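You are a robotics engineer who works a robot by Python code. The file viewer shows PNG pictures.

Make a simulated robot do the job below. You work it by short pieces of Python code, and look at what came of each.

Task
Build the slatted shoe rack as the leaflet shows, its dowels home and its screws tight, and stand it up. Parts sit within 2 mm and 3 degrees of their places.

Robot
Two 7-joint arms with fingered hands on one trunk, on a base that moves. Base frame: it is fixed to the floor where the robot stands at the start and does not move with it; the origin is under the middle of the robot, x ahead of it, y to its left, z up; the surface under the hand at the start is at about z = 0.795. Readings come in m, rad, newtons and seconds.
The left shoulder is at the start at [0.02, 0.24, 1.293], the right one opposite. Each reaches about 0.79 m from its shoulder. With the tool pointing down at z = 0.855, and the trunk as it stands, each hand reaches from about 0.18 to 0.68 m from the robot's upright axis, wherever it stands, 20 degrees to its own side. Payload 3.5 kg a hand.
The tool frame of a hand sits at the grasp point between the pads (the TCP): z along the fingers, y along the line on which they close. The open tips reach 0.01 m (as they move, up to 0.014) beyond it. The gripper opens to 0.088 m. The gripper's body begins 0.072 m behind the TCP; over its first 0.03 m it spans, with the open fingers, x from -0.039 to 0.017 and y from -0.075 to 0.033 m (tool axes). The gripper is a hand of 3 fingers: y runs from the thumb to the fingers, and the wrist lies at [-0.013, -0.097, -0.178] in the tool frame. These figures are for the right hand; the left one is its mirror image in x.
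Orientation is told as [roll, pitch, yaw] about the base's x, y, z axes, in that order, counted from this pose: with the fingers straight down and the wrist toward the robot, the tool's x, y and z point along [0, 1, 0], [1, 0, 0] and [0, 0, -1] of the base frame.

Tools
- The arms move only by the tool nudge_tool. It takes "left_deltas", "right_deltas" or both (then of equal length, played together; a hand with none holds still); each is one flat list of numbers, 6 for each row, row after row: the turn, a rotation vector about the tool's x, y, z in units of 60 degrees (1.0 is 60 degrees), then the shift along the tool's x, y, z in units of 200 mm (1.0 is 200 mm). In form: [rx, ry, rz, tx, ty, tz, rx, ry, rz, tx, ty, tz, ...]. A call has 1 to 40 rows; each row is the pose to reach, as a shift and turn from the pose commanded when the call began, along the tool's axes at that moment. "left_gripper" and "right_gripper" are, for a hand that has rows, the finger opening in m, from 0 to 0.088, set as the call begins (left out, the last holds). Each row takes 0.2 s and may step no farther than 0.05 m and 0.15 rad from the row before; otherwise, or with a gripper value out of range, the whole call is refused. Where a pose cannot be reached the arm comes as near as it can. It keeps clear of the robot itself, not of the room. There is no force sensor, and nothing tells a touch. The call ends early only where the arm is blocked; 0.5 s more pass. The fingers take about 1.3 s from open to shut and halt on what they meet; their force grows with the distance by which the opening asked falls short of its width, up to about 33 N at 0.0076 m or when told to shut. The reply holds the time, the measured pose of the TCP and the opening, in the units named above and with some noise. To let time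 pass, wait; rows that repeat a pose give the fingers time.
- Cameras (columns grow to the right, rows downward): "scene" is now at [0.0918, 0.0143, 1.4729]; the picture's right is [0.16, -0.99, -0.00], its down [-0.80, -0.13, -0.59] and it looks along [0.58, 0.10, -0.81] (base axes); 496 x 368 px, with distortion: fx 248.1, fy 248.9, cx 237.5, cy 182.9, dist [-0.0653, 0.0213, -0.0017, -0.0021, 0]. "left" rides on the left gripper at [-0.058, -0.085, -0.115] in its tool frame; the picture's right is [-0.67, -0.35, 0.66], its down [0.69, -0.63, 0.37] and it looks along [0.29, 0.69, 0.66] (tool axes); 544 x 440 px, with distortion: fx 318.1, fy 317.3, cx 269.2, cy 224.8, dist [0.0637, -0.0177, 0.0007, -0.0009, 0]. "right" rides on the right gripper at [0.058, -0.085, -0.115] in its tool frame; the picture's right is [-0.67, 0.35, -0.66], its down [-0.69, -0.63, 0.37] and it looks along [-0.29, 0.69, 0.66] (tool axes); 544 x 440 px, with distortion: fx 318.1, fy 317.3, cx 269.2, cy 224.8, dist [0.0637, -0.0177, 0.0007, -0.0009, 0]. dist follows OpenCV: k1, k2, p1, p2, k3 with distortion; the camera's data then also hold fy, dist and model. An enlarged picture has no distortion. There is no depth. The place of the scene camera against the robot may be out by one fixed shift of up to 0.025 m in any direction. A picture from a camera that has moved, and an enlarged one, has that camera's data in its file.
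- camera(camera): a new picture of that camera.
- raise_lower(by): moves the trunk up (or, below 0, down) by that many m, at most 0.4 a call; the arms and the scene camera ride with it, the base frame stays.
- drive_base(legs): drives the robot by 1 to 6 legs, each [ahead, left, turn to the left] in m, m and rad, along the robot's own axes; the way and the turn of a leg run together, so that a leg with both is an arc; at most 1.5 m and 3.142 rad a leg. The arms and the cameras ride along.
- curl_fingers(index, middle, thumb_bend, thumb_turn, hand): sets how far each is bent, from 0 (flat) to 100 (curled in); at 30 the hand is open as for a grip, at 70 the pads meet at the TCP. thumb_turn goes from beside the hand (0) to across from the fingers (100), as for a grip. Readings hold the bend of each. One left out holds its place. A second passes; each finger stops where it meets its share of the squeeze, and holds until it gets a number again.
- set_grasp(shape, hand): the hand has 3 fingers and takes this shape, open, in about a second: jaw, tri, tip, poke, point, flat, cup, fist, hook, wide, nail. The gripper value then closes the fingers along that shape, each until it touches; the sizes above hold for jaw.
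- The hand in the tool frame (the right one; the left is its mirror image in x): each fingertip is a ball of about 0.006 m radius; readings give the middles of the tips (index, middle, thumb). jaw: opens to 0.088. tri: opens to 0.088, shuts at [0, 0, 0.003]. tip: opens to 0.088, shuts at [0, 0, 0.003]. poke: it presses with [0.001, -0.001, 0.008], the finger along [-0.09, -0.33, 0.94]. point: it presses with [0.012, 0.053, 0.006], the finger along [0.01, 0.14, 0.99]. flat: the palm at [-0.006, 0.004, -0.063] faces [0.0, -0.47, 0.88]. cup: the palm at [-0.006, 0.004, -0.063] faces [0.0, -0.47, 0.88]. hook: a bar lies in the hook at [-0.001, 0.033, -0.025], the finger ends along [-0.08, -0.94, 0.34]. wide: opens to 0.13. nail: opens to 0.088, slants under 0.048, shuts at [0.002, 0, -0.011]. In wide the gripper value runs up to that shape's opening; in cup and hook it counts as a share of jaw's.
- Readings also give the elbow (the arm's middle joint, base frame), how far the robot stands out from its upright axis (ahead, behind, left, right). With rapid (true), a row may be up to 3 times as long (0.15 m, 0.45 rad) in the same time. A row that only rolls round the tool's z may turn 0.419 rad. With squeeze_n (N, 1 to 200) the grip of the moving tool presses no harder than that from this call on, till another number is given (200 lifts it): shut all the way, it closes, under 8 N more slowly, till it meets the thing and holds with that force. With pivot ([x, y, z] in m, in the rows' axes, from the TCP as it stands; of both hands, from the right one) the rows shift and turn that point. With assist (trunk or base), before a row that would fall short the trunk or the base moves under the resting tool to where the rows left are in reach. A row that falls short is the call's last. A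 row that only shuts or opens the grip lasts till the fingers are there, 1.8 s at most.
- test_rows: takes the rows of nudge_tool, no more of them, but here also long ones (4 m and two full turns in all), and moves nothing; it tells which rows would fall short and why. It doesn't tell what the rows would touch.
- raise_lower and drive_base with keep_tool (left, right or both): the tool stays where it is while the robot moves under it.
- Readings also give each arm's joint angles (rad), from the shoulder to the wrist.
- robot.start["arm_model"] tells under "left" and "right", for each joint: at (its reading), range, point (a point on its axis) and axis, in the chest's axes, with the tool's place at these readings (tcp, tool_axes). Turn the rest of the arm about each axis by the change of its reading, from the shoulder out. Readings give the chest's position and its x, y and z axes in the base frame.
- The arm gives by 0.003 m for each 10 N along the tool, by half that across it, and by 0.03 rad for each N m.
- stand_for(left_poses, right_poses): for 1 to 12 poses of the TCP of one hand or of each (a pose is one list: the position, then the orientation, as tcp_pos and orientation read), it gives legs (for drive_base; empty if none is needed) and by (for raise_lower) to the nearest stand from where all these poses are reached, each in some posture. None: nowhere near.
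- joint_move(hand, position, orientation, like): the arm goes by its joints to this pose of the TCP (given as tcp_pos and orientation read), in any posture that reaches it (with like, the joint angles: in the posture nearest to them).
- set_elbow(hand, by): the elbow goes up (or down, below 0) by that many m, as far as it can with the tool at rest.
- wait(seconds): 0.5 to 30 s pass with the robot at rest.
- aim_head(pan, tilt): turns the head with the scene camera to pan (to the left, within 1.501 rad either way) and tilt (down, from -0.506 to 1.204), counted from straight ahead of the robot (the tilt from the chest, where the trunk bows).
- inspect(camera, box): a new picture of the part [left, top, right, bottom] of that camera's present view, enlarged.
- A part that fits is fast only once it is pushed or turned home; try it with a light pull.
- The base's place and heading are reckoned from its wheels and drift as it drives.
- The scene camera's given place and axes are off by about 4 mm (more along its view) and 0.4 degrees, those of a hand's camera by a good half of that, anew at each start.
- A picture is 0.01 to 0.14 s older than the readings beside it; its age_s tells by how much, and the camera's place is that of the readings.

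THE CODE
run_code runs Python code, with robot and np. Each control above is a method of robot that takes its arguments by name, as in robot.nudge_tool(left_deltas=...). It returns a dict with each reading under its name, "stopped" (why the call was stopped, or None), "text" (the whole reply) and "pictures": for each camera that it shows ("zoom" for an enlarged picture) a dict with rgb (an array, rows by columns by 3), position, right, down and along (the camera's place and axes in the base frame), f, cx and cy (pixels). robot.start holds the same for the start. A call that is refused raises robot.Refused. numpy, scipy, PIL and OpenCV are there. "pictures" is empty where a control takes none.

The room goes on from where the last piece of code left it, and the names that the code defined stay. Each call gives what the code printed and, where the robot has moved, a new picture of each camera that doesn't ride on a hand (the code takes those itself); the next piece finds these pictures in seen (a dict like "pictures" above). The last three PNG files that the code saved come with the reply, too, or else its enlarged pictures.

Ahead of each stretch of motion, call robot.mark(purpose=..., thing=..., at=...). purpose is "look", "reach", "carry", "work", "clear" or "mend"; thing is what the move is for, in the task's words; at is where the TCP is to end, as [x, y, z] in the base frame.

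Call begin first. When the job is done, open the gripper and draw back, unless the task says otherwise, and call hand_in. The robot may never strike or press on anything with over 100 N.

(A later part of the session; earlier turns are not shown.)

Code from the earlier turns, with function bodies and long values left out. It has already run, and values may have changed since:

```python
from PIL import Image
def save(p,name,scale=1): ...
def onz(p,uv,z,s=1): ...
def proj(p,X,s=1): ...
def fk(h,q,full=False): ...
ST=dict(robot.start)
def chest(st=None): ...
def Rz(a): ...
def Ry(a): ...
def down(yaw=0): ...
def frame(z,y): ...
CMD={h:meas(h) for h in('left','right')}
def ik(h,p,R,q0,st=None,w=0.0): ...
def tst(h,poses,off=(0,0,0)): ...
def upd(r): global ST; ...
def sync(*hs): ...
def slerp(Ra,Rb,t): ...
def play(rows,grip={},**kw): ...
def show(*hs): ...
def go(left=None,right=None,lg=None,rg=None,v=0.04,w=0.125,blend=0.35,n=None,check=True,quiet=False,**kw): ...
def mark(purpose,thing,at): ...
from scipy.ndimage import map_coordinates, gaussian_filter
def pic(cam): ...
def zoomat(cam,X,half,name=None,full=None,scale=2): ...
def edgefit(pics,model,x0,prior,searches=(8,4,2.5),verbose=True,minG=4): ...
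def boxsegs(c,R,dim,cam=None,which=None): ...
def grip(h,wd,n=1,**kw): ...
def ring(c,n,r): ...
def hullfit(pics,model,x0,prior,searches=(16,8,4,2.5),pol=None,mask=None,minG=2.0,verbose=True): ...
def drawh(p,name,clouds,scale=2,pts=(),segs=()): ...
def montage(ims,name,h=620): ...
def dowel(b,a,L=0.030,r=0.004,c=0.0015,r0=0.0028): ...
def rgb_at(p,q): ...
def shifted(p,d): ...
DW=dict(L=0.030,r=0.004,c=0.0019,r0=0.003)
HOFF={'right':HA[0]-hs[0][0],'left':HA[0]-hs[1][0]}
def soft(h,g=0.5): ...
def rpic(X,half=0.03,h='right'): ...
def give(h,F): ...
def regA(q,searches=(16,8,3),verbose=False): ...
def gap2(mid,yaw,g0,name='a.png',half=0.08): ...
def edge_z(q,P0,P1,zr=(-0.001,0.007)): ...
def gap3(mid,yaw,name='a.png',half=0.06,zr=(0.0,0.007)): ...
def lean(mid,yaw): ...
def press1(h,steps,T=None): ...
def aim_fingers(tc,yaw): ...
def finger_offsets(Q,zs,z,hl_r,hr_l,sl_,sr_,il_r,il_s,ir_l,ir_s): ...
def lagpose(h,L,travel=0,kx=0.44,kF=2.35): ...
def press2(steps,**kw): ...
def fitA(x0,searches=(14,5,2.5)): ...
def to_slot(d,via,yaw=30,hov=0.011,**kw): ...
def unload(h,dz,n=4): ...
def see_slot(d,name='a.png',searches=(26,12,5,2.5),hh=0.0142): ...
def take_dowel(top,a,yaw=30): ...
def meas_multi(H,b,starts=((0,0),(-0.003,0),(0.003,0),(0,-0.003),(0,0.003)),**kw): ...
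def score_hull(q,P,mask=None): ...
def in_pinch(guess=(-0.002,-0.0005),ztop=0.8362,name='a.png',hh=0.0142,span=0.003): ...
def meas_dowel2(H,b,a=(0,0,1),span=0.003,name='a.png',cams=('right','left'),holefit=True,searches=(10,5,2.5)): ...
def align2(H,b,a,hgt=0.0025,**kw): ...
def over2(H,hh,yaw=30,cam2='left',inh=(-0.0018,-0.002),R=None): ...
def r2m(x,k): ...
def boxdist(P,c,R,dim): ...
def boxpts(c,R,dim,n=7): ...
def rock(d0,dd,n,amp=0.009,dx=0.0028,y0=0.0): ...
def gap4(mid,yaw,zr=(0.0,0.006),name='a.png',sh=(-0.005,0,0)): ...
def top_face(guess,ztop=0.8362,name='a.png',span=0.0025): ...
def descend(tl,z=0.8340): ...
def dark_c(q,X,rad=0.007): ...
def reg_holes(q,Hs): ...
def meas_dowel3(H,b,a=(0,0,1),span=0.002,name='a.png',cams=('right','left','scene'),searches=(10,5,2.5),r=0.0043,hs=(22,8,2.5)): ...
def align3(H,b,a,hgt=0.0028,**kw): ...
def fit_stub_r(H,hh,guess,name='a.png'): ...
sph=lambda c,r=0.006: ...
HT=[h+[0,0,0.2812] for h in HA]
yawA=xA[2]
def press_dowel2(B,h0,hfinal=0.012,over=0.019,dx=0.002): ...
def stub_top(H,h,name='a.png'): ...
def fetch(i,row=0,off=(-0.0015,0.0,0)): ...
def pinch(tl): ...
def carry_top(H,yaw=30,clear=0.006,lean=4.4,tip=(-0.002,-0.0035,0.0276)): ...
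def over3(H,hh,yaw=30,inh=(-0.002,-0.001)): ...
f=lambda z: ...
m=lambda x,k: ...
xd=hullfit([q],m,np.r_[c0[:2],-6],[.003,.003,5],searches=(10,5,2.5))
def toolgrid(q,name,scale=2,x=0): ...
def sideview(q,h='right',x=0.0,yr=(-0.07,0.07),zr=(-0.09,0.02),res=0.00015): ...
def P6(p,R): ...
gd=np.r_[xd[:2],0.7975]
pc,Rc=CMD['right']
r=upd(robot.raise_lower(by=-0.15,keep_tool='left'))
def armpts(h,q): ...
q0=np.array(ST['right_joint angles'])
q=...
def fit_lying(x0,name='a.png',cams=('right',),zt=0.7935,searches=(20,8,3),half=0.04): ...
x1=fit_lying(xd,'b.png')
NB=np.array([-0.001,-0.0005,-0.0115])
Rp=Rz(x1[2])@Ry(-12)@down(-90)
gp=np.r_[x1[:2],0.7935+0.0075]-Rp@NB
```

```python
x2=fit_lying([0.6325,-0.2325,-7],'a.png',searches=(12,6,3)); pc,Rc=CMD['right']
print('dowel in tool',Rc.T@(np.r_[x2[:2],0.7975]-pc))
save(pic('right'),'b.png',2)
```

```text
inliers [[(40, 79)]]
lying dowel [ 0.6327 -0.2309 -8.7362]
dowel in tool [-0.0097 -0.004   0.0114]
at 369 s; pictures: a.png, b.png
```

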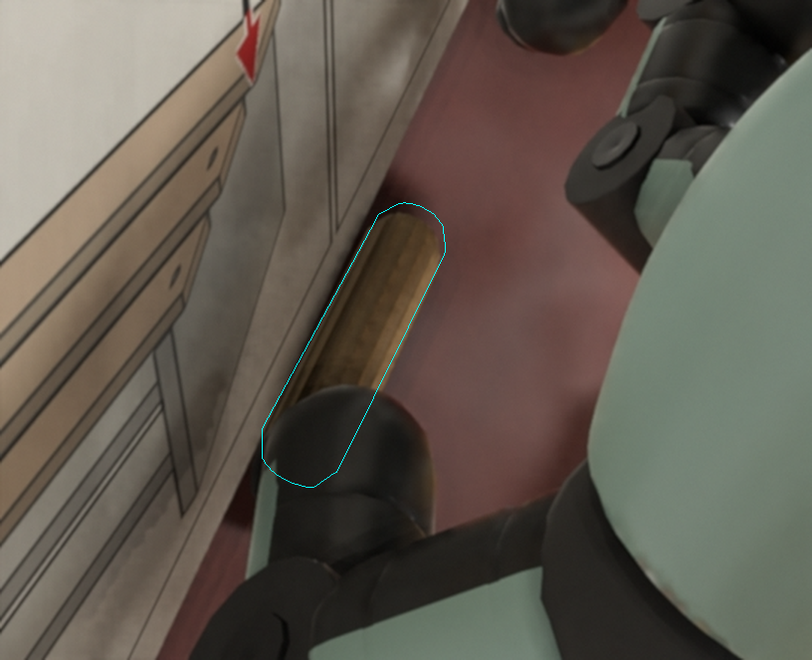

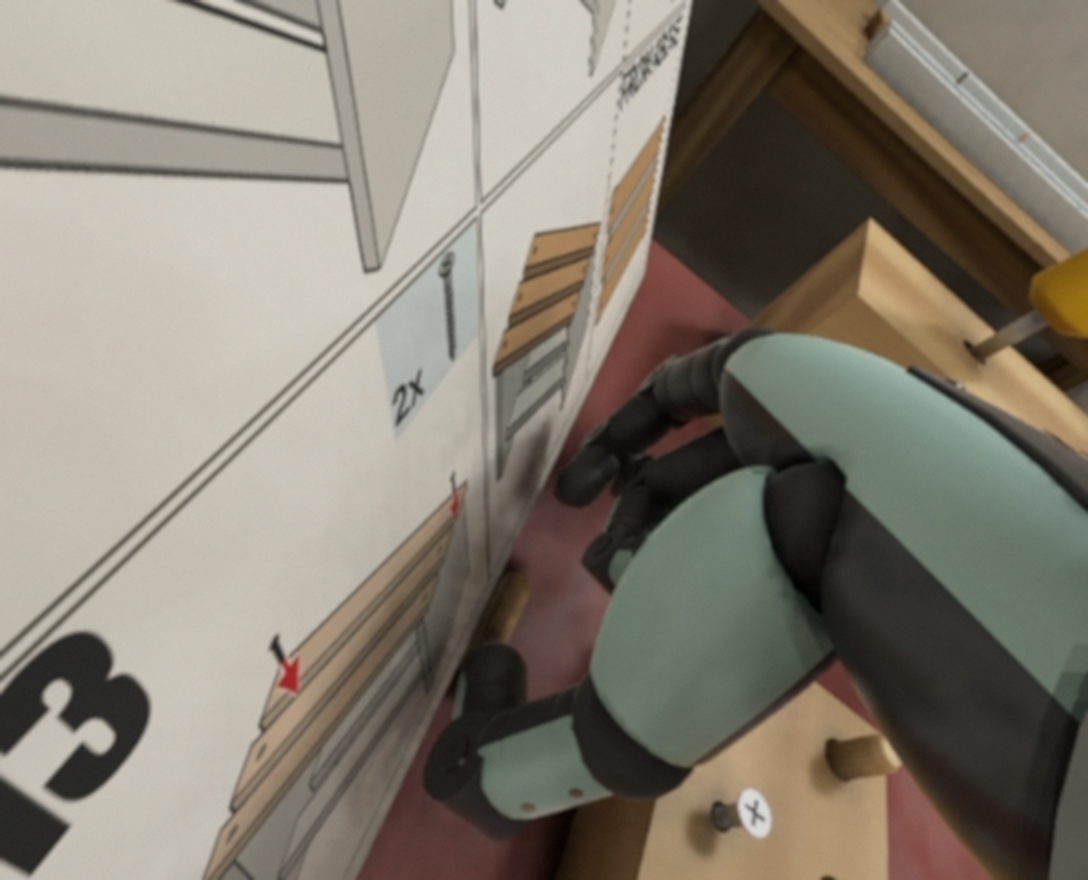

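```python
Rp=Rz(-7.5)@Ry(-12)@down(-90); gp=np.r_[x2[:2]+[0.0003,0.0008],0.7935+0.0075]-Rp@NB
go(right=[(gp+[-0.001,0,0.012],Rp),(gp,Rp)],v=0.008)
x3=fit_lying(x2,'a.png',searches=(12,6,3)); pc,Rc=CMD['right']
print('dowel in tool',Rc.T@(np.r_[x3[:2],0.7975]-pc))
save(rpic(pc+[0,0,0.008],0.045),'b.png',2)
```

```text
right pos [ 0.6356 -0.232   0.7908] err mm [-0.7 -0.9  0.8] rot err deg [ 0.04  0.31 -0.19] w 0.0429 t 370.6
  inliers [[(46, 58)]]
lying dowel [ 0.6334 -0.2314 -7.1548]
dowel in tool [-0.0012  0.0008 -0.008 ]
at 371 s; pictures: scene, a.png, b.png
```

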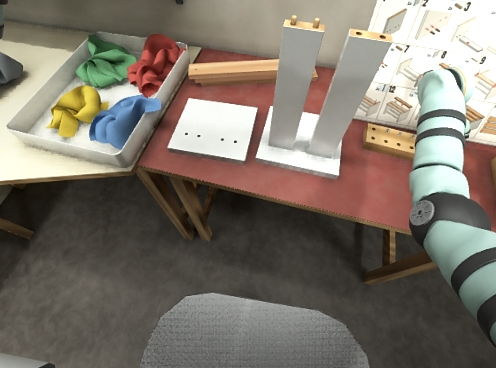

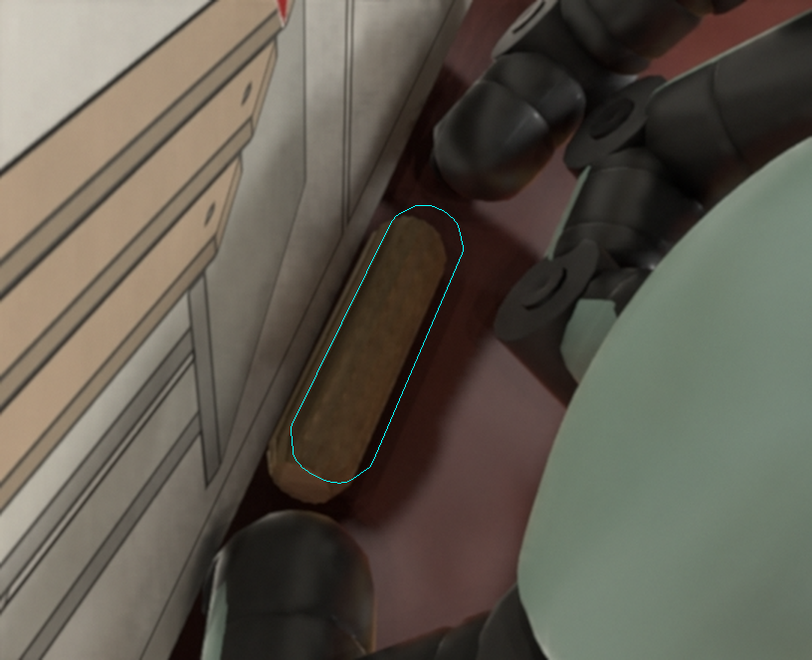

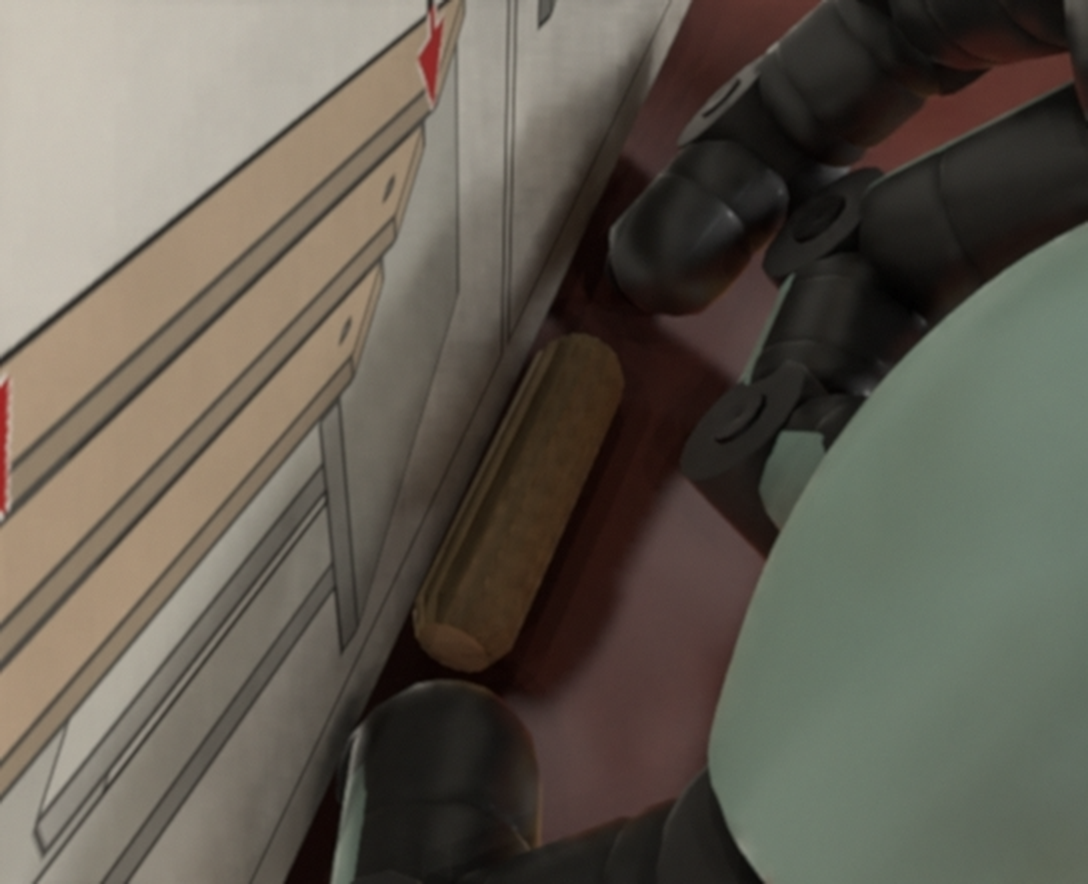

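```python
pc,Rc=CMD['right']
q=rpic(pc+[0,0,0.008],0.025); q0=dict(q)
img=gaussian_filter(q['rgb'].astype(float),(1,1,0)); rat=np.clip((img[...,1]-img[...,2]+2)/(img[...,0]+8)*600,0,255)
q['rgb']=np.dstack([np.clip(img[...,0]*2.5,0,255),rat,np.clip(img[...,1]*2.5,0,255)]).astype(np.uint8); q.pop('_g',0)
m=lambda x,k:[dowel(x[:3]-0.015*Rz(x[3])[:,1],Rz(x[3])[:,1],**DW)]
for z0 in(0.7975,0.795):
    c=onz(q0,proj(q0,[0.6352,-0.2305,0.7975])[0],z0)
    x=hullfit([q],m,np.r_[c,-7.2],[.005,.005,.005,3],searches=(14,6,3)); print(x,Rc.T@(x[:3]-pc))
drawh(q,'a.png',m(x,0),scale=2)
```

```text
inliers [[(187, 190)]]
[ 0.6356 -0.2277  0.7992 -7.0585] [ 0.0008 -0.0032 -0.0093]
  inliers [[(187, 190)]]
[ 0.6356 -0.2277  0.7992 -7.0584] [ 0.0008 -0.0032 -0.0093]
at 371 s; pictures: a.png
```

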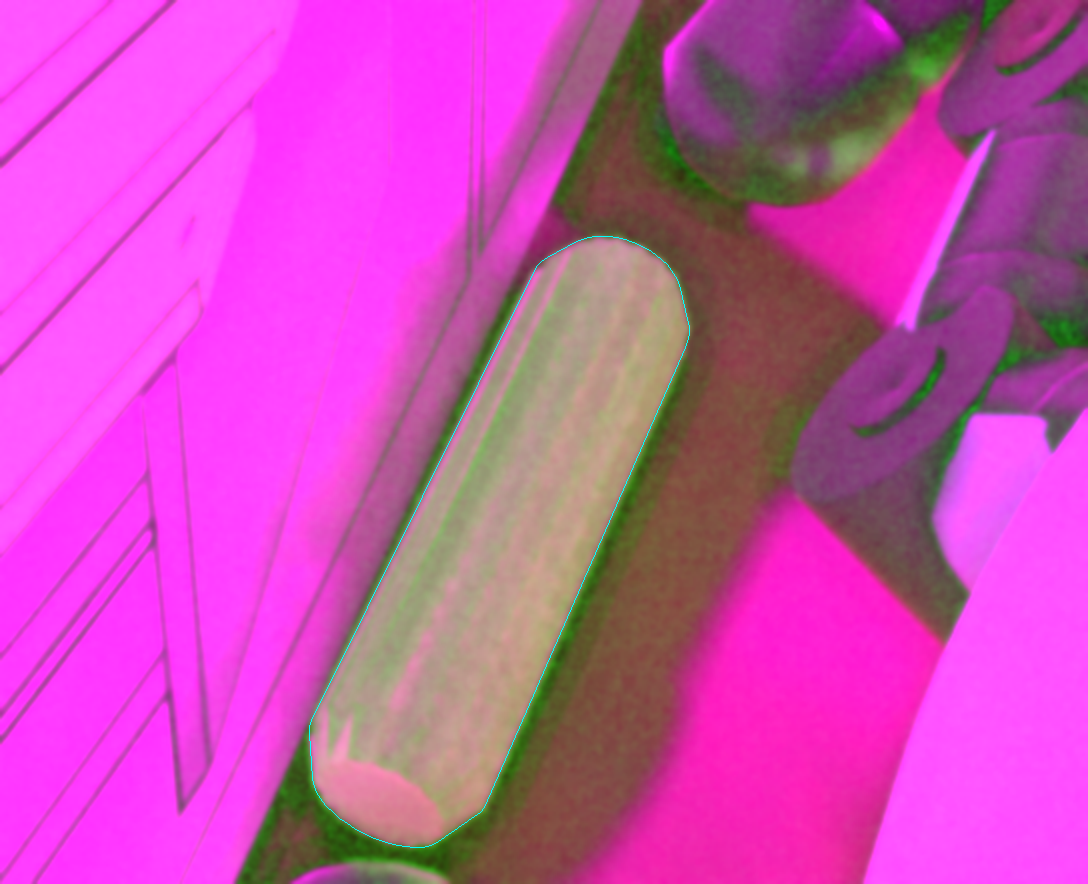

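```python
pc,Rc=CMD['right']
play({'right':[(pc+[0.0012,0.0006,0.0005],Rc),(pc+[0.0023,0.0013,-0.0005],Rc)]}); show('right')
grip('right',0.0,n=2,squeeze_n=5)
def bright(q,g=2.2,scale=2): return Image.fromarray((255*(np.clip(q['rgb']/255.*1.3,0,1))**(1/1.6)).astype(np.uint8)).resize((int(q['rgb'].shape[1]*scale),int(q['rgb'].shape[0]*scale)),Image.LANCZOS)
bright(rpic(CMD['right'][0]+[0,0,0.008],0.035)).save('a.png')
```

```text
right pos [ 0.6369 -0.2308  0.7914] err mm [-1.7 -1.   1.9] rot err deg [ 0.05  0.37 -0.25] w 0.0419 t 371.3
right pos [ 0.6373 -0.2318  0.7894] err mm [-1.3 -2.  -0.1] rot err deg [-0.06  0.38 -0.19] w 0.0307 t 372.2
[[0.0024, 0.0174, -0.0107], [-0.0074, -0.0029, -0.0395], [-0.0004, -0.0239, -0.0117]] [71.0, 93.0, 42.0, 100.0]
at 372 s; pictures: scene, a.png
```

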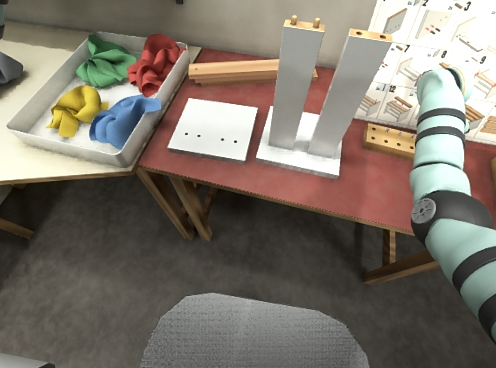

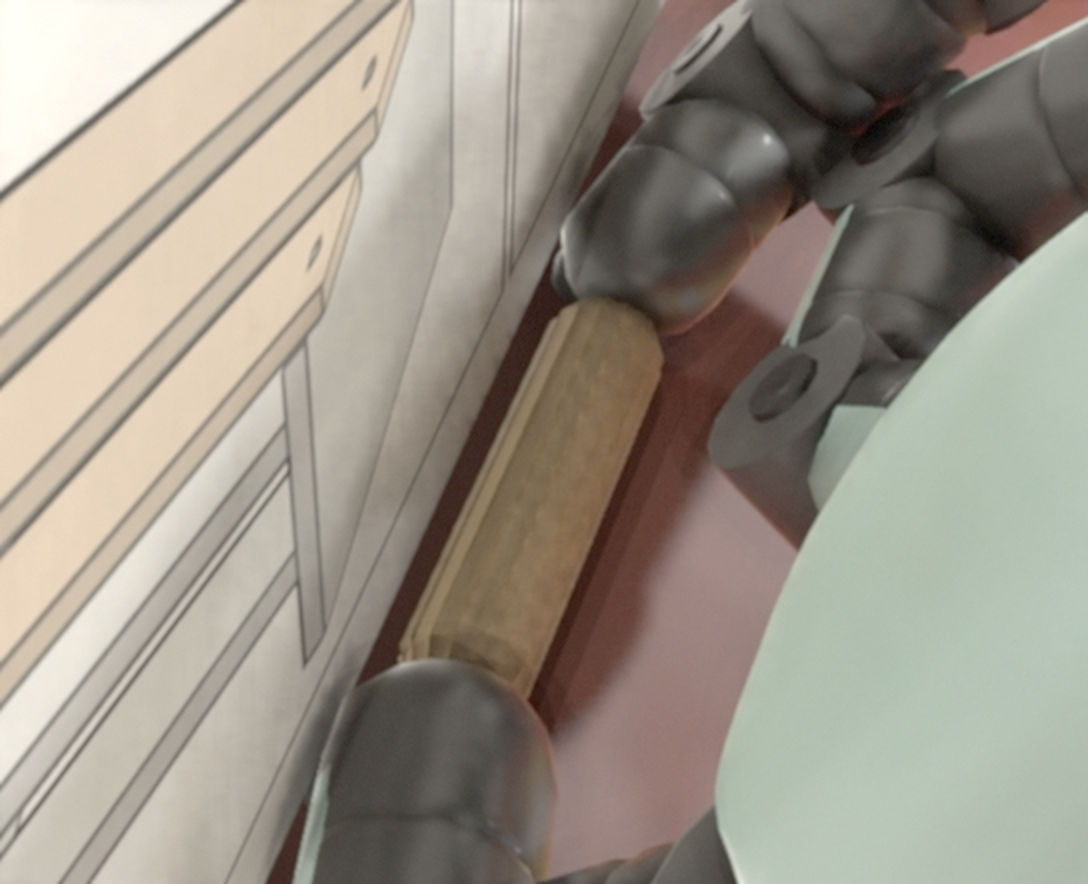

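```python
pc,Rc=CMD['right']; mark('mend','dowel',[0.47,-0.16,0.79])
play({'right':[(pc+[-0.2*z,0,z],Rc) for z in(0.002,0.006,0.012)]}); show('right')
bright(rpic(CMD['right'][0]+[0,0,0.008],0.035)).save('a.png')
L0=np.array([0.465,-0.15,0.7935]); Rl_=down(-60); gl=L0+[0,0,0.007]-Rl_@NB
pc,Rc=CMD['right']
path=[(pc+[-0.01,0,0.04],Rc),(np.array([0.51,-0.18,0.845]),slerp(Rc,Rl_,0.7)),(gl+[0,0,0.015],Rl_),(gl,Rl_)]
print(tst('right',path)); 
q=np.array(ST['right_joint angles'])
for p,R in path:
    q,e=ik('right',p,R,q); print(np.round(q,2),np.round(armpts('right',q)[3],3))
R2_=down(30); q,e=ik('right',gl,R2_,q); print(np.round(q,2),np.round(armpts('right',q)[3],3), tst('right',path+[(gl+[0,0,0.02],R2_)]))
```

```text
right pos [ 0.6353 -0.23    0.8009] err mm [-0.9 -0.2 -0.6] rot err deg [ 0.05  0.37 -0.19] w 0.0244 t 373.3
every row is in reach
[ 1.02  0.07  0.6   1.09 -0.31 -1.89  2.01] [ 0.317 -0.059  0.956]
[ 0.64 -0.16  0.44  1.84 -0.13 -2.06  1.42] [ 0.219 -0.014  0.878]
[ 0.42 -0.21  0.29  1.97 -0.08 -1.99  1.28] [ 0.158 -0.008  0.853]
[ 0.39 -0.2   0.28  1.94 -0.09 -1.94  1.3 ] [ 0.151 -0.012  0.85 ]
[ 0.25  0.38  0.25  1.89  1.28 -1.79  0.06] [ 0.123 -0.187  0.859] every row is in reach
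at 373 s; pictures: scene, a.png
```

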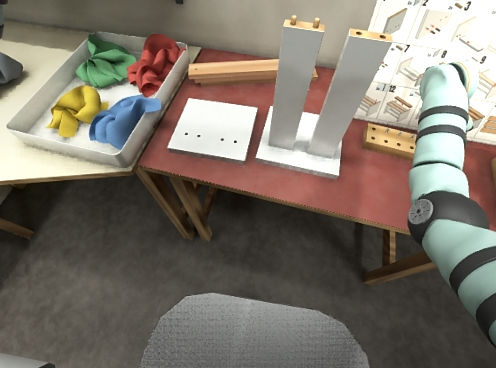

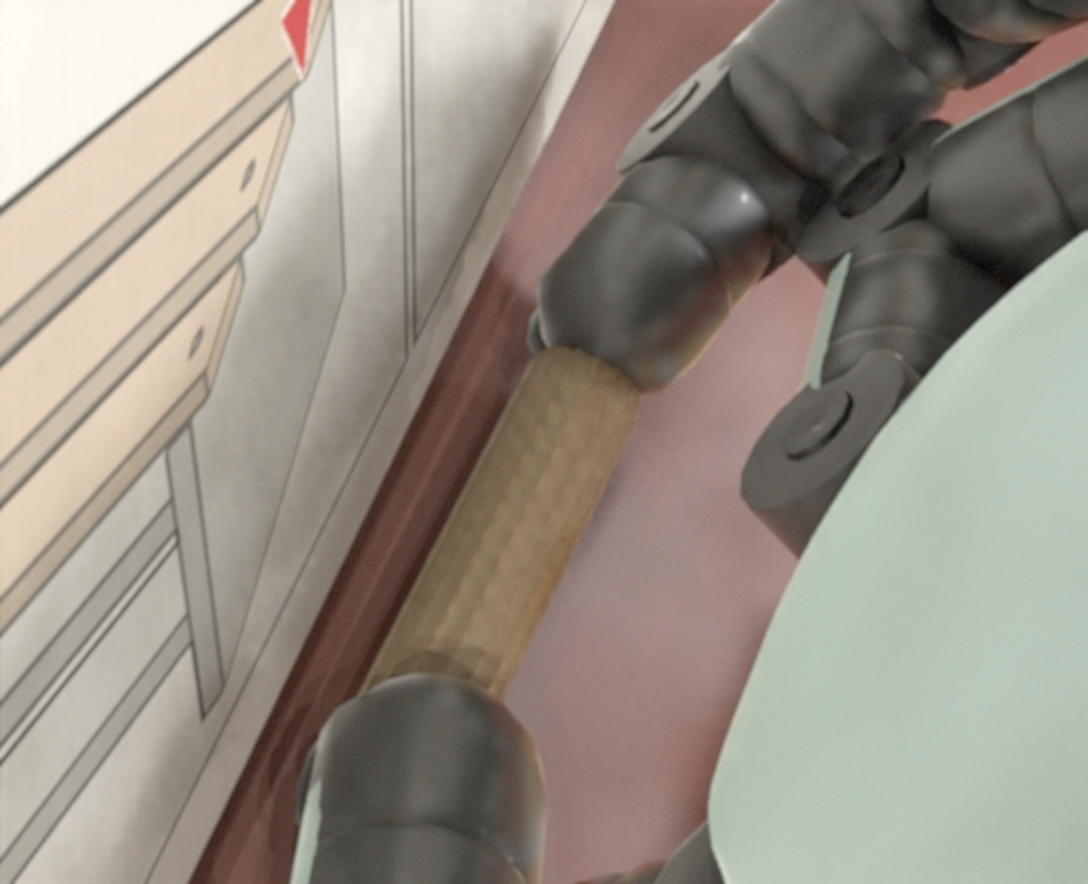

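```python
pc,Rc=CMD['right']
path=[(pc+[-0.012,0,0.05],Rc),(np.array([0.51,-0.18,0.853]),slerp(Rc,Rl_,0.7)),(gl+[0,0,0.02],Rl_),(gl+[0,0,0.004],Rl_)]
go(right=path,v=0.025,w=0.1,blend=0.4); soft('right',0.4)
bright(rpic(CMD['right'][0]+[0,0,0.008],0.035)).save('a.png'); print(ST['right_elbow'])
```

```text
right pos [ 0.4655 -0.1502  0.7945] err mm [-0.6 -0.3  1.5] rot err deg [-0.06  0.23 -0.45] w 0.0233 t 376.0
[0.1506, -0.0864, 0.8437]
at 376 s; pictures: scene, a.png
```

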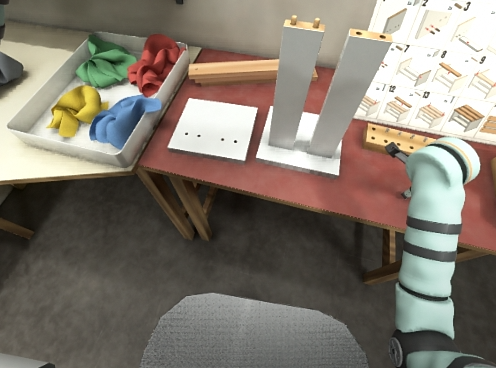

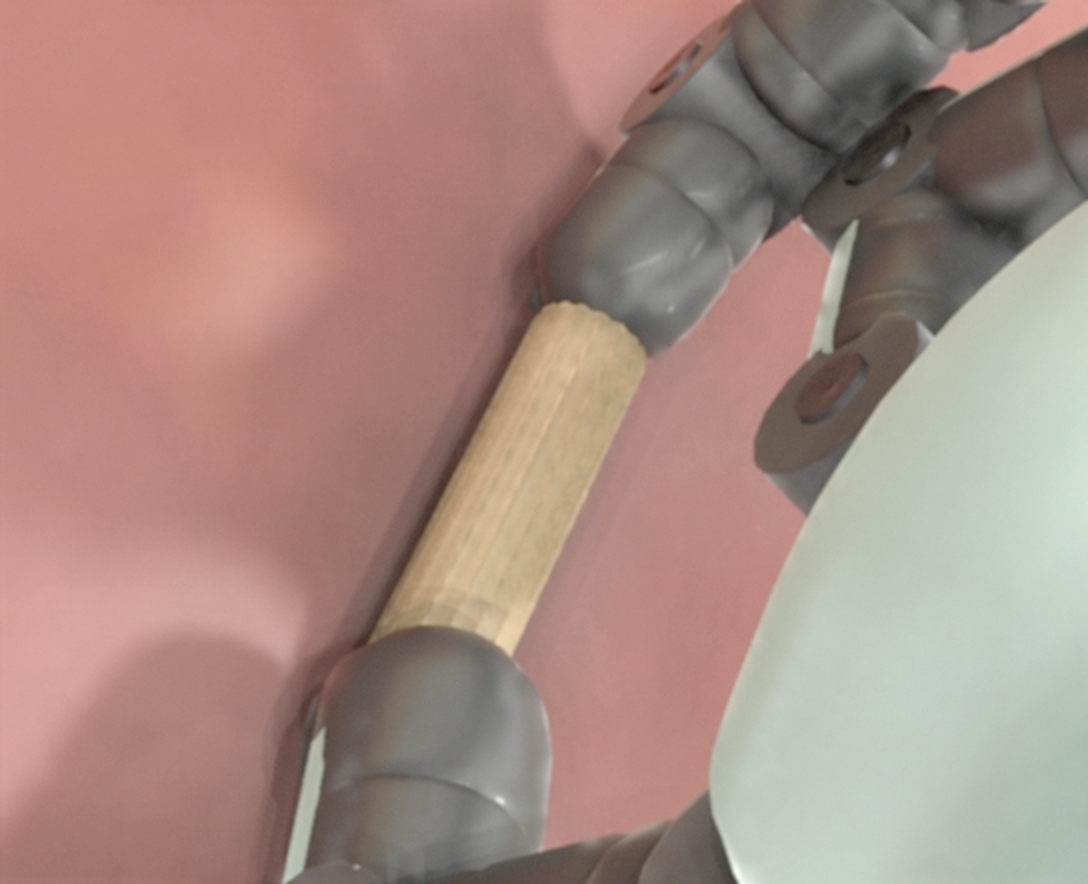

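```python
pc,Rc=CMD['right']
play({'right':[(pc+[0,0,-0.0025],Rc),(pc+[0,0,-0.0045],Rc)]}); show('right')
grip('right',0.044,n=1)
pc,Rc=CMD['right']; play({'right':[(pc+[0,0,z],Rc) for z in(0.005,0.013)]})
R2_=down(30); g2=L0+[0,0,0.007]-R2_@NB+R2_@np.array([-0.005,0,0])
go(right=[(g2+[0,0,0.018],R2_)],rg=0.018,w=0.14); soft('right',0.4)
def fit_lying3(x0,name='a.png',half=0.03,zs=1e-6):
    pc,Rc=CMD['right']; q=rpic(x0[:3],half); q0=dict(q)
    img=gaussian_filter(q['rgb'].astype(float),(1,1,0)); rat=np.clip((img[...,1]-img[...,2]+2)/(img[...,0]+8)*600,0,255)
    q['rgb']=np.dstack([rat]*3).astype(np.uint8); q.pop('_g',0)
    m=lambda x,k:[dowel(x[:3]-0.015*Rz(x[3])[:,1],Rz(x[3])[:,1],**DW)]
    best=[]
    for sx,sy in[(0,0),(.004,0),(-.004,0),(0,.004),(0,-.004)]:
        try: x=hullfit([q],m,np.array(x0)+[sx,sy,0,0],[.005,.005,zs,5],searches=(25,10,3),pol=[-.58,-.58,-.58],verbose=False)
        except Exception: continue
        best.append((score_hull(q,m(x,0)[0]),x))
    s,x=max(best,key=lambda b:b[0]); print('score',round(s),x,'in tool',Rc.T@(x[:3]-pc))
    drawh(q0,name,m(x,0),scale=2); return x
x4=fit_lying3(np.r_[L0[:2],0.7975,-150])
```

```text
right pos [ 0.4654 -0.1503  0.7926] err mm [-0.5 -0.3  3.5] rot err deg [-0.01  0.09 -0.27] w 0.0248 t 376.7
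right pos [ 0.4669 -0.1506  0.7918] err mm [ 1.  -0.6  2.7] rot err deg [ 0.3   0.13 -0.33] w 0.0481 t 378.2
[[0.0001, 0.029, -0.011], [-0.0061, -0.0035, -0.0399], [0.0, -0.0304, -0.0105]] [56.0, 93.0, 38.0, 100.0]
right pos [ 0.4679 -0.153   0.8061] err mm [ 0.5  0.2 -0.9] rot err deg [-0.11  0.07 -0.03] w 0.018 t 383.0
score 108 [   0.4669   -0.1483    0.7975 -144.1337] in tool [0.0045 0.0018 0.0091]
at 383 s; pictures: scene, a.png
```

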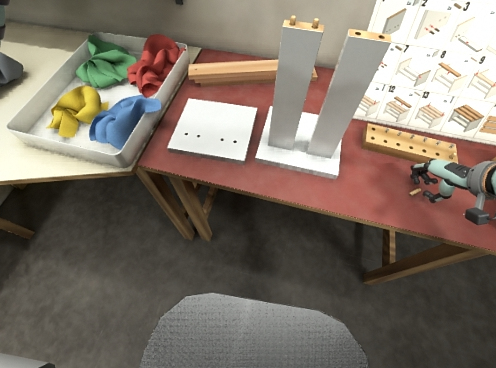

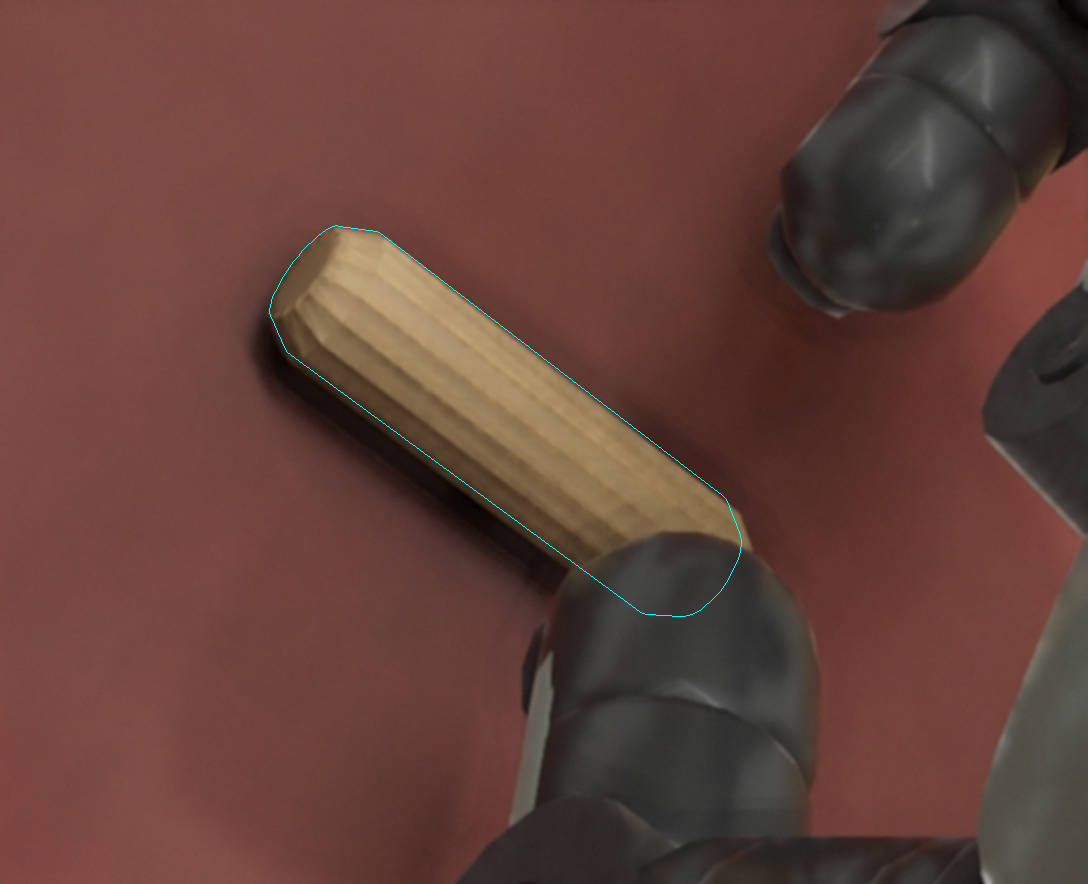

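```python
x4=fit_lying3(np.r_[0.4655,-0.148,0.7995,-144],name='b.png')
yw=x4[3]+180; R2_=down(yw)
g2=np.r_[x4[:2],0.0]-R2_@np.array([-0.001+0.0055,-0.001,0]); g2[2]=0.7908
go(right=[(g2+[0,0,0.008],R2_),(g2,R2_)],v=0.008)
grip('right',0.0,n=2,squeeze_n=5)
pc,Rc=CMD['right']; play({'right':[(pc+[0,0,z],Rc) for z in(0.003,0.009,0.017)]}); show('right'); print(ST['right_fingertips'])
save(rpic(CMD['right'][0]+[0,0,0.008],0.03),'a.png',2)
```

```text
score 108 [   0.4653   -0.1485    0.7995 -144.1271] in tool [0.0052 0.0004 0.0071]
right pos [ 0.469  -0.1511  0.7897] err mm [ 0.2  0.4 -1.1] rot err deg [-0.07 -0.19 -0.12] w 0.018 t 384.1
right pos [ 0.4691 -0.151   0.79  ] err mm [ 0.3  0.5 -0.8] rot err deg [-0.07 -0.19 -0.12] w 0.0045 t 385.0
[[0.0029, 0.0053, -0.0092], [-0.0061, -0.0035, -0.0399], [0.0023, -0.0113, -0.0112]] [75.0, 93.0, 50.0, 100.0]
right pos [ 0.4693 -0.1523  0.8074] err mm [ 0.5 -0.8 -0.4] rot err deg [-0.07 -0.19 -0.12] w 0.0032 t 386.1
[[0.0029, 0.0053, -0.0092], [-0.0072, -0.003, -0.0469], [0.002, -0.0101, -0.0123]]
at 386 s; pictures: scene, b.png, a.png
```

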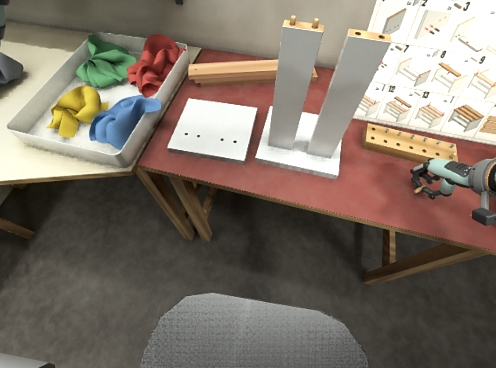

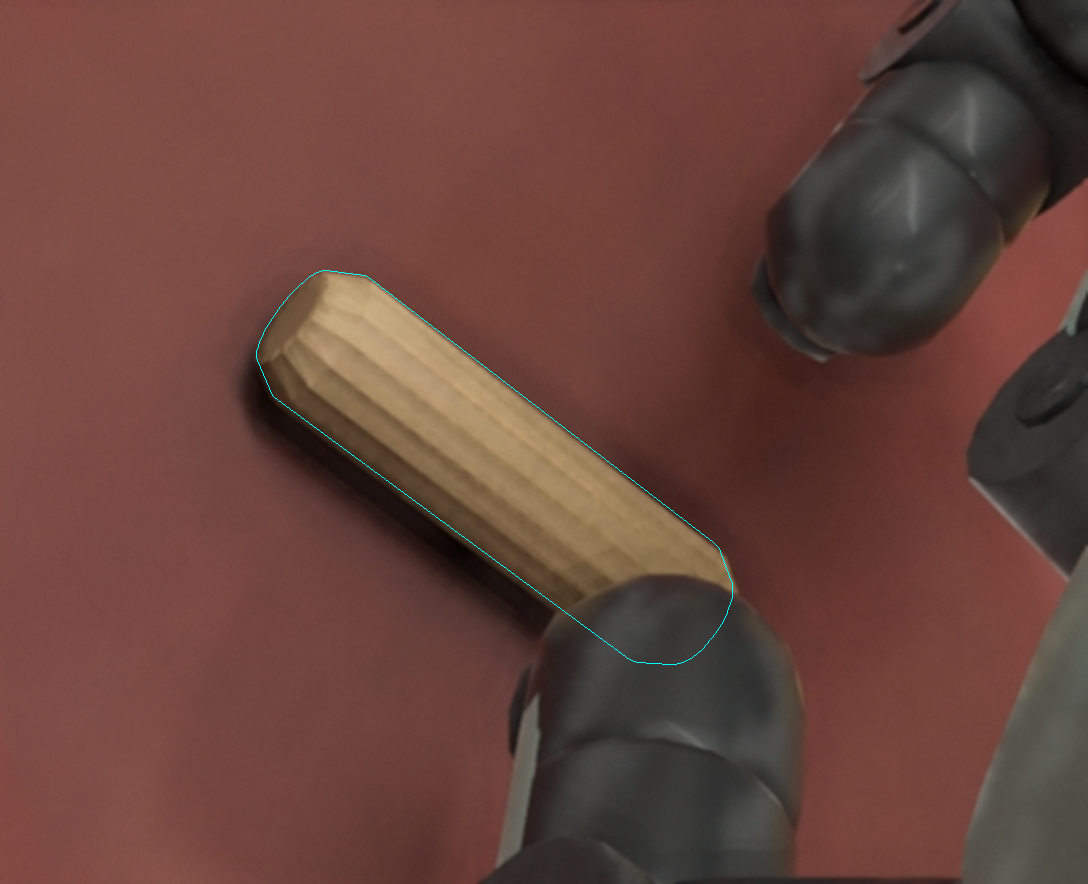

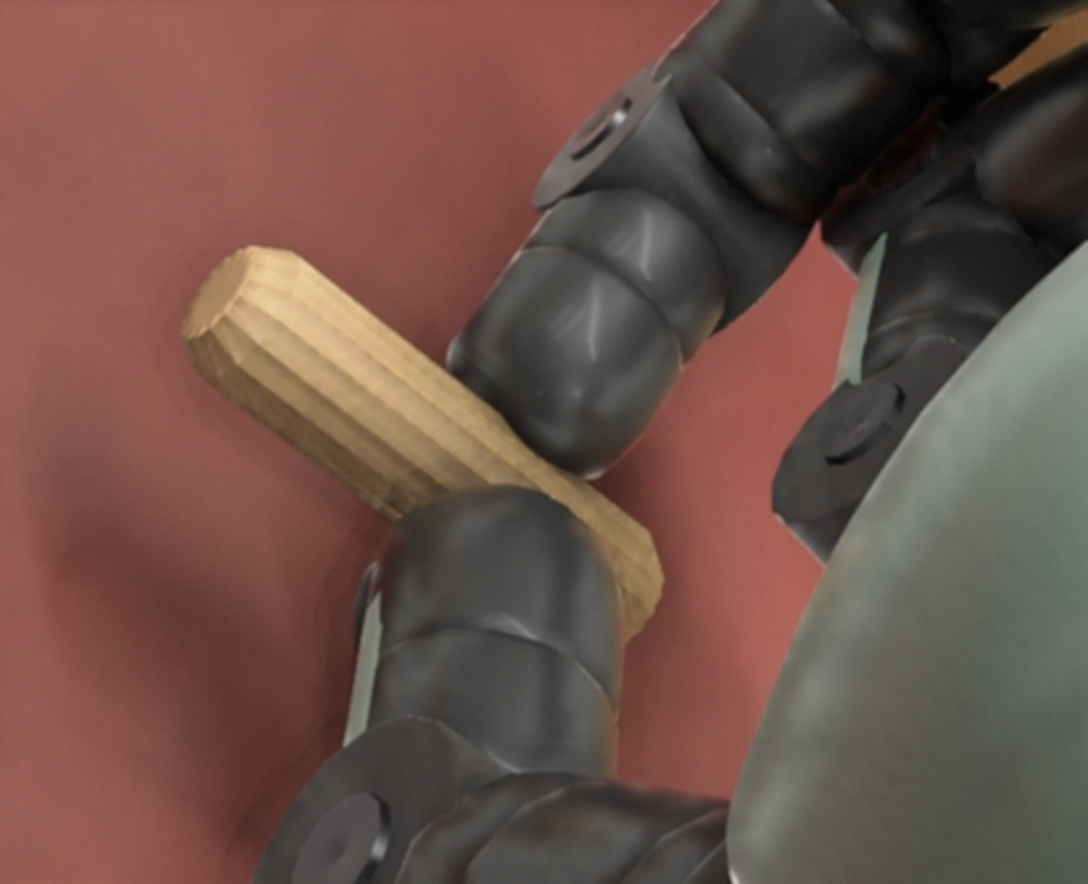

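```python
mark('carry','dowel',HT[2]+[0,0,0.028])
r=upd(robot.raise_lower(by=0.15,keep_tool='left')); sync('right'); soft('left',0.5); print(ST['right_tcp_pos'],ST['right_joint angles'],ST['chest position'],ST['chest axes'][0])
pc,Rc=CMD['right']; q=rpic(pc+Rc@np.array([0.005,-0.002,-0.009]),0.03)
mt=lambda x,k:[(dowel(x[:3]+0.015*np.array([1,x[3],x[4]]),-np.array([1,x[3],x[4]]),**DW))@Rc.T+pc]
def mk(k,u,n):
    i=rgb_at(q,u-3*n); return i[1]>0.62*i[0] and i[0]-i[2]>0.25*i[0]
xi=hullfit([q],mt,[0.005,-0.002,-0.009,0,0],[.003,.003,.001,.05,.03],searches=(25,10,3),mask=mk); print(xi); drawh(q,'a.png',mt(xi,0))
for psi in(20,35,50):
    Rq=Rz(psi)@frame([1,0,0],[0,1,0]); pq=HT[2]+[0,0,0.028]
    print(psi,tst('right',[(np.array([0.47,-0.06,1.1]),slerp(Rc,Rq,0.6)),(pq,Rq)]))
```

```text
[0.469, -0.1523, 0.9561] [0.377, 1.077, -0.492, 1.719, 1.504, -1.038, 0.08] [-0.0201, 0.1659, 1.2905] [0.9997, 0.003, -0.0244]
  inliers [[(94, 125)]]
[ 0.0036 -0.0036 -0.009   0.2189  0.487 ]
20 every row is in reach
35 every row is in reach
50 every row is in reach
at 389 s; pictures: scene, a.png
```

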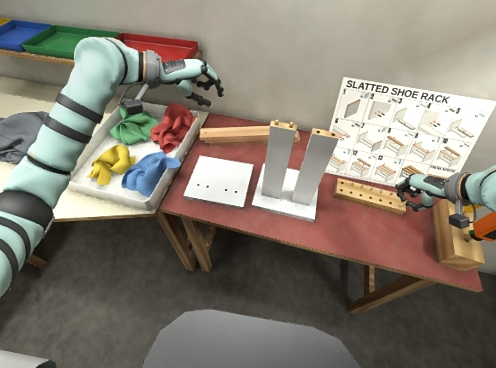

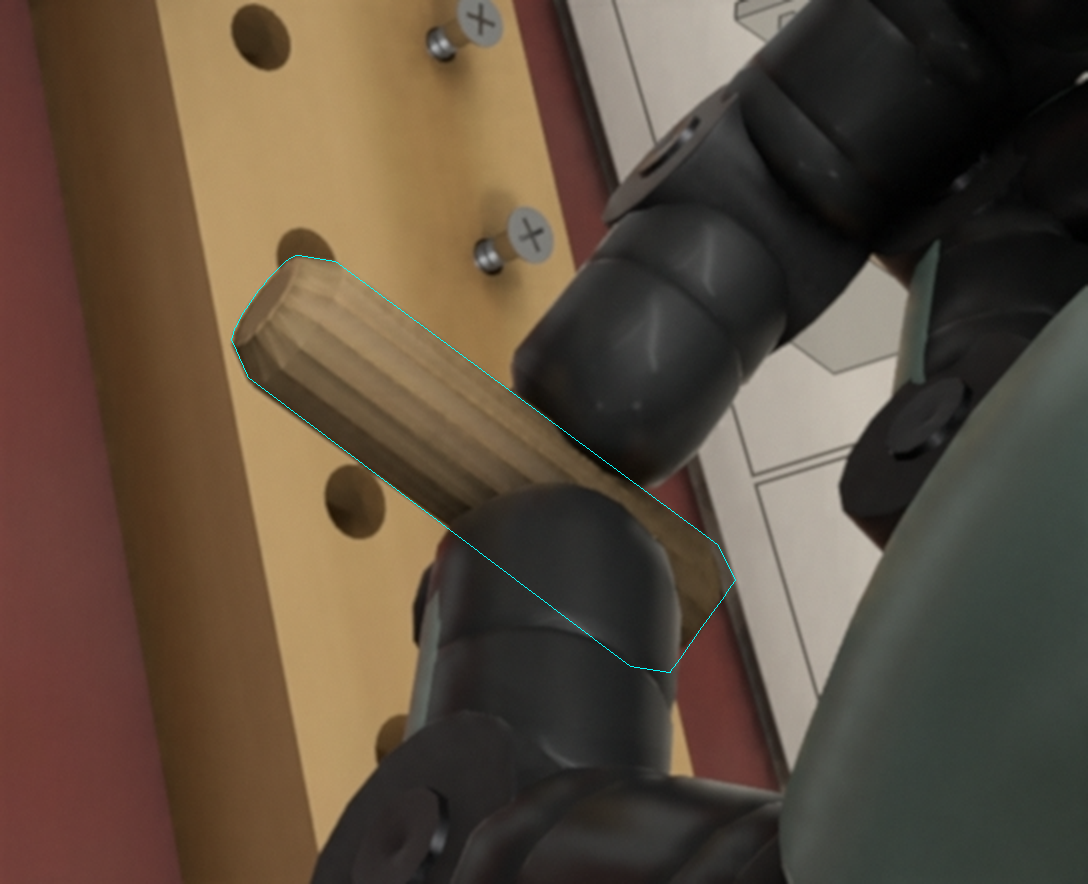

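```python
H=HT[2]; Rq=Rz(35)@frame([1,0,0],[0,1,0]); tipn=np.array([0.0195,-0.003,-0.009]); pq=H+[0,0,0.009]-Rq@tipn
pc,Rc=CMD['right']
go(right=[(np.array([0.48,-0.06,1.1]),slerp(Rc,Rq,0.6)),(pq+[-0.008,-0.02,0.022],Rq),(pq,Rq)],blend=0.45); soft('right',0.4)
HOFF['left']=np.array([-0.0015,-0.001,0.0014]); HOFF['scene']=np.zeros(3)
Z=[shifted(zoomat(c,H+[0,0,0.012],0.03),HOFF[c]) for c in('left','scene')]+[rpic(H+[0,0,0.012])]
montage([drawh(q,None,[dowel(H+[0,0,0.009],[0,0,1],**DW),ring(H,[0,0,1],0.0043)],scale=1.5) for q in Z],'a.png',h=560)
```

```text
right pos [0.5331 0.0956 1.1214] err mm [ 1.  -0.4  0.2] rot err deg [0.   0.2  0.13] w 0.0021 t 393.6
at 394 s; pictures: scene
```

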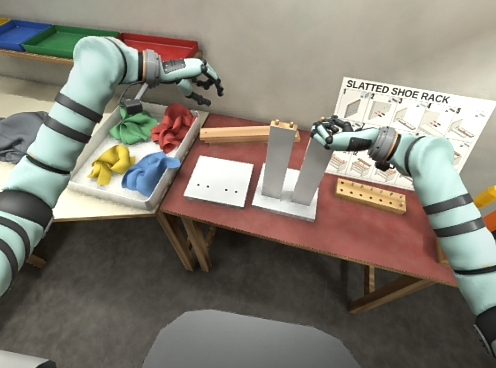

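```python
montage([drawh(q,None,[dowel(H+[0,0,0.009],[0,0,1],**DW),ring(H,[0,0,1],0.0043)],scale=1.5) for q in Z[:2]],'a.png',h=620); save(Z[2],'b.png',1.5)
```

```text
at 394 s; pictures: a.png, b.png
```

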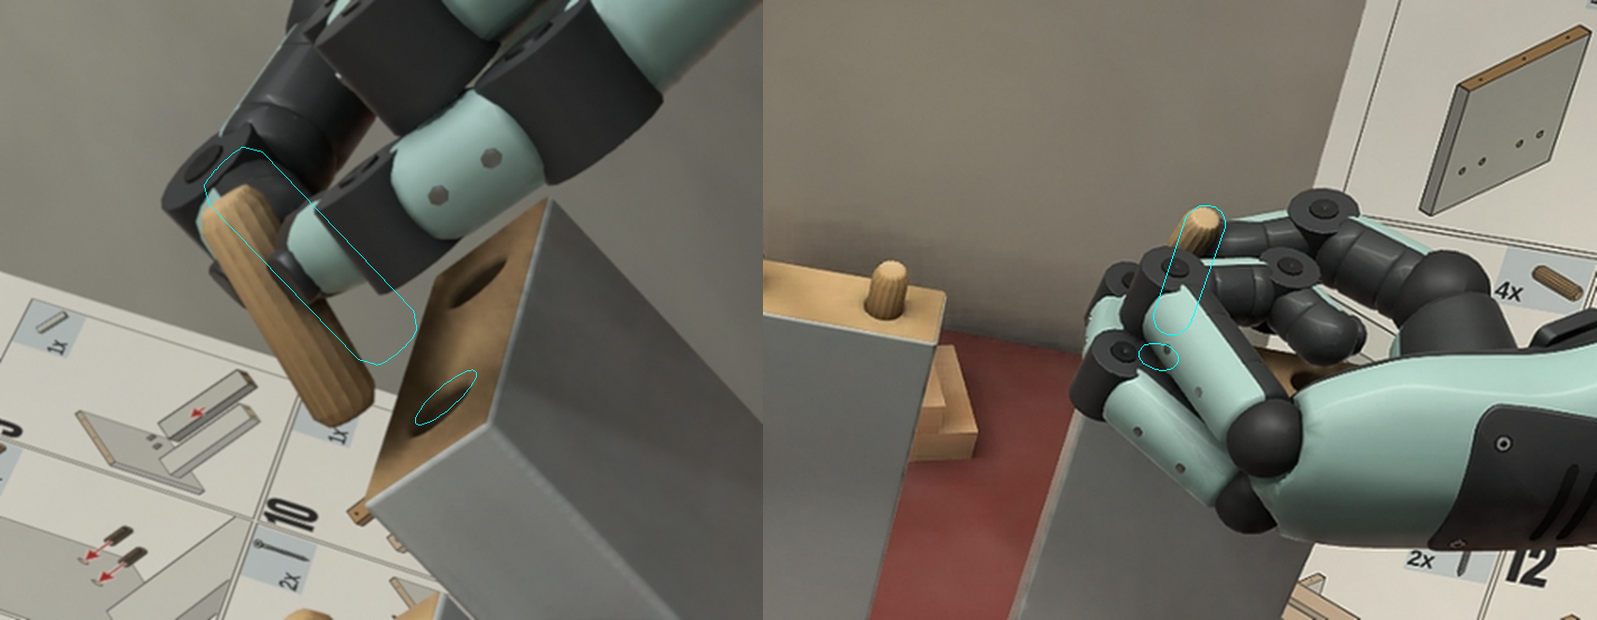

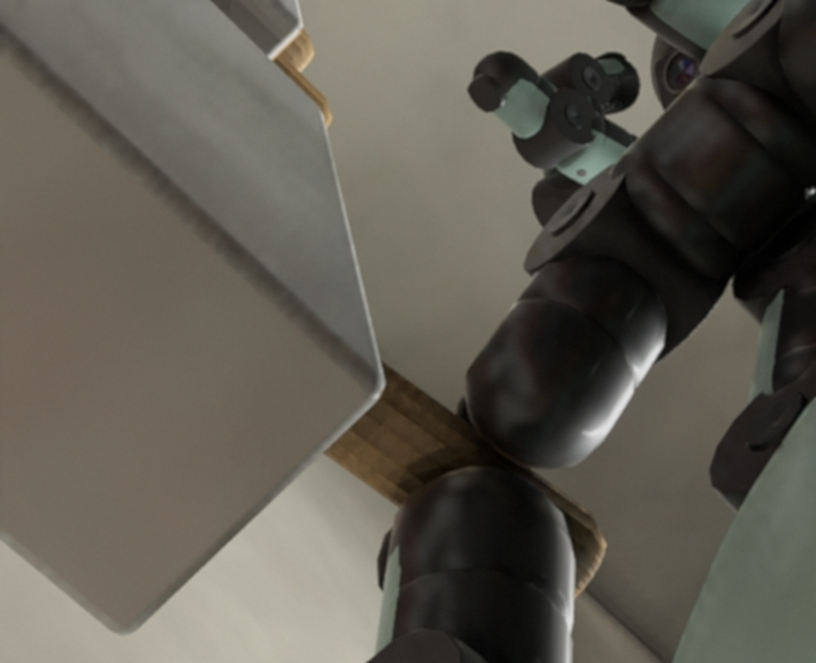

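```python
def reg_rail(q,mid,searches=(20,8,3),h=0.05):
    """shift a hand camera so that the rail's top part falls on the model"""
    S0=boxsegs(mid-[0,0,h/2],Rz(yawA),(0.018,0.058,h),cam=q['position'],which=lambda ax,m:m[2]>=0)
    x=edgefit([q],lambda x,k:[(a-x,b-x) for a,b in S0],np.zeros(3),[.002,.002,.002],searches=searches,minG=2); print('  rail shift mm',np.round(x*1000,2)); return x,S0
midT2=(HT[2]+HT[3])/2
ql=shifted(zoomat('left',H+[0,0,0.012],0.03),HOFF['left']); dl=reg_holes(ql,[HT[2],HT[3]]); HOFF['left']=HOFF['left']+dl; ql=shifted(ql,dl)
qr=rpic(H+[0,0,0.008],0.04); dr,S0=reg_rail(qr,midT2); qr=shifted(qr,dr)
ZZ=[ql,qr]
m=lambda x,k:[dowel(x[:3],[x[3],x[4],1],**DW)]
def mk(k,u,n):
    q=ZZ[k]; i=rgb_at(q,u-2.5*n); return i[0]-i[2]>0.3*i[0]
x=hullfit(ZZ,m,np.r_[H+[0.007,0.004,0.008],-0.27,-0.15],[.003,.003,.003,.1,.1],searches=(20,10,5,2.5),mask=mk,minG=1.5)
print(np.round((x[:3]-H)*1000,1),np.degrees(np.arctan(x[3:])))
montage([drawh(q,None,m(x,0)+[ring(H,[0,0,1],0.0043)],segs=S0,scale=1.5) for q in ZZ],'a.png',h=620)
```

```text
shift mm [-3.48  4.73  0.28] res px [ 1.2  2.9 -1.3 -3. ]
0/0:n24 +0.1 0/1:n24 +1.3 0/2:n17 +0.1 0/3:n13 +0.7 0/4:n8 +0.1
  rail shift mm [-0.01  0.29 -0.62]
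  inliers [[(80, 95)], [(41, 48)]]
[5.9 4.1 5.9] [-9.3945 -8.9041]
at 394 s; pictures: a.png
```

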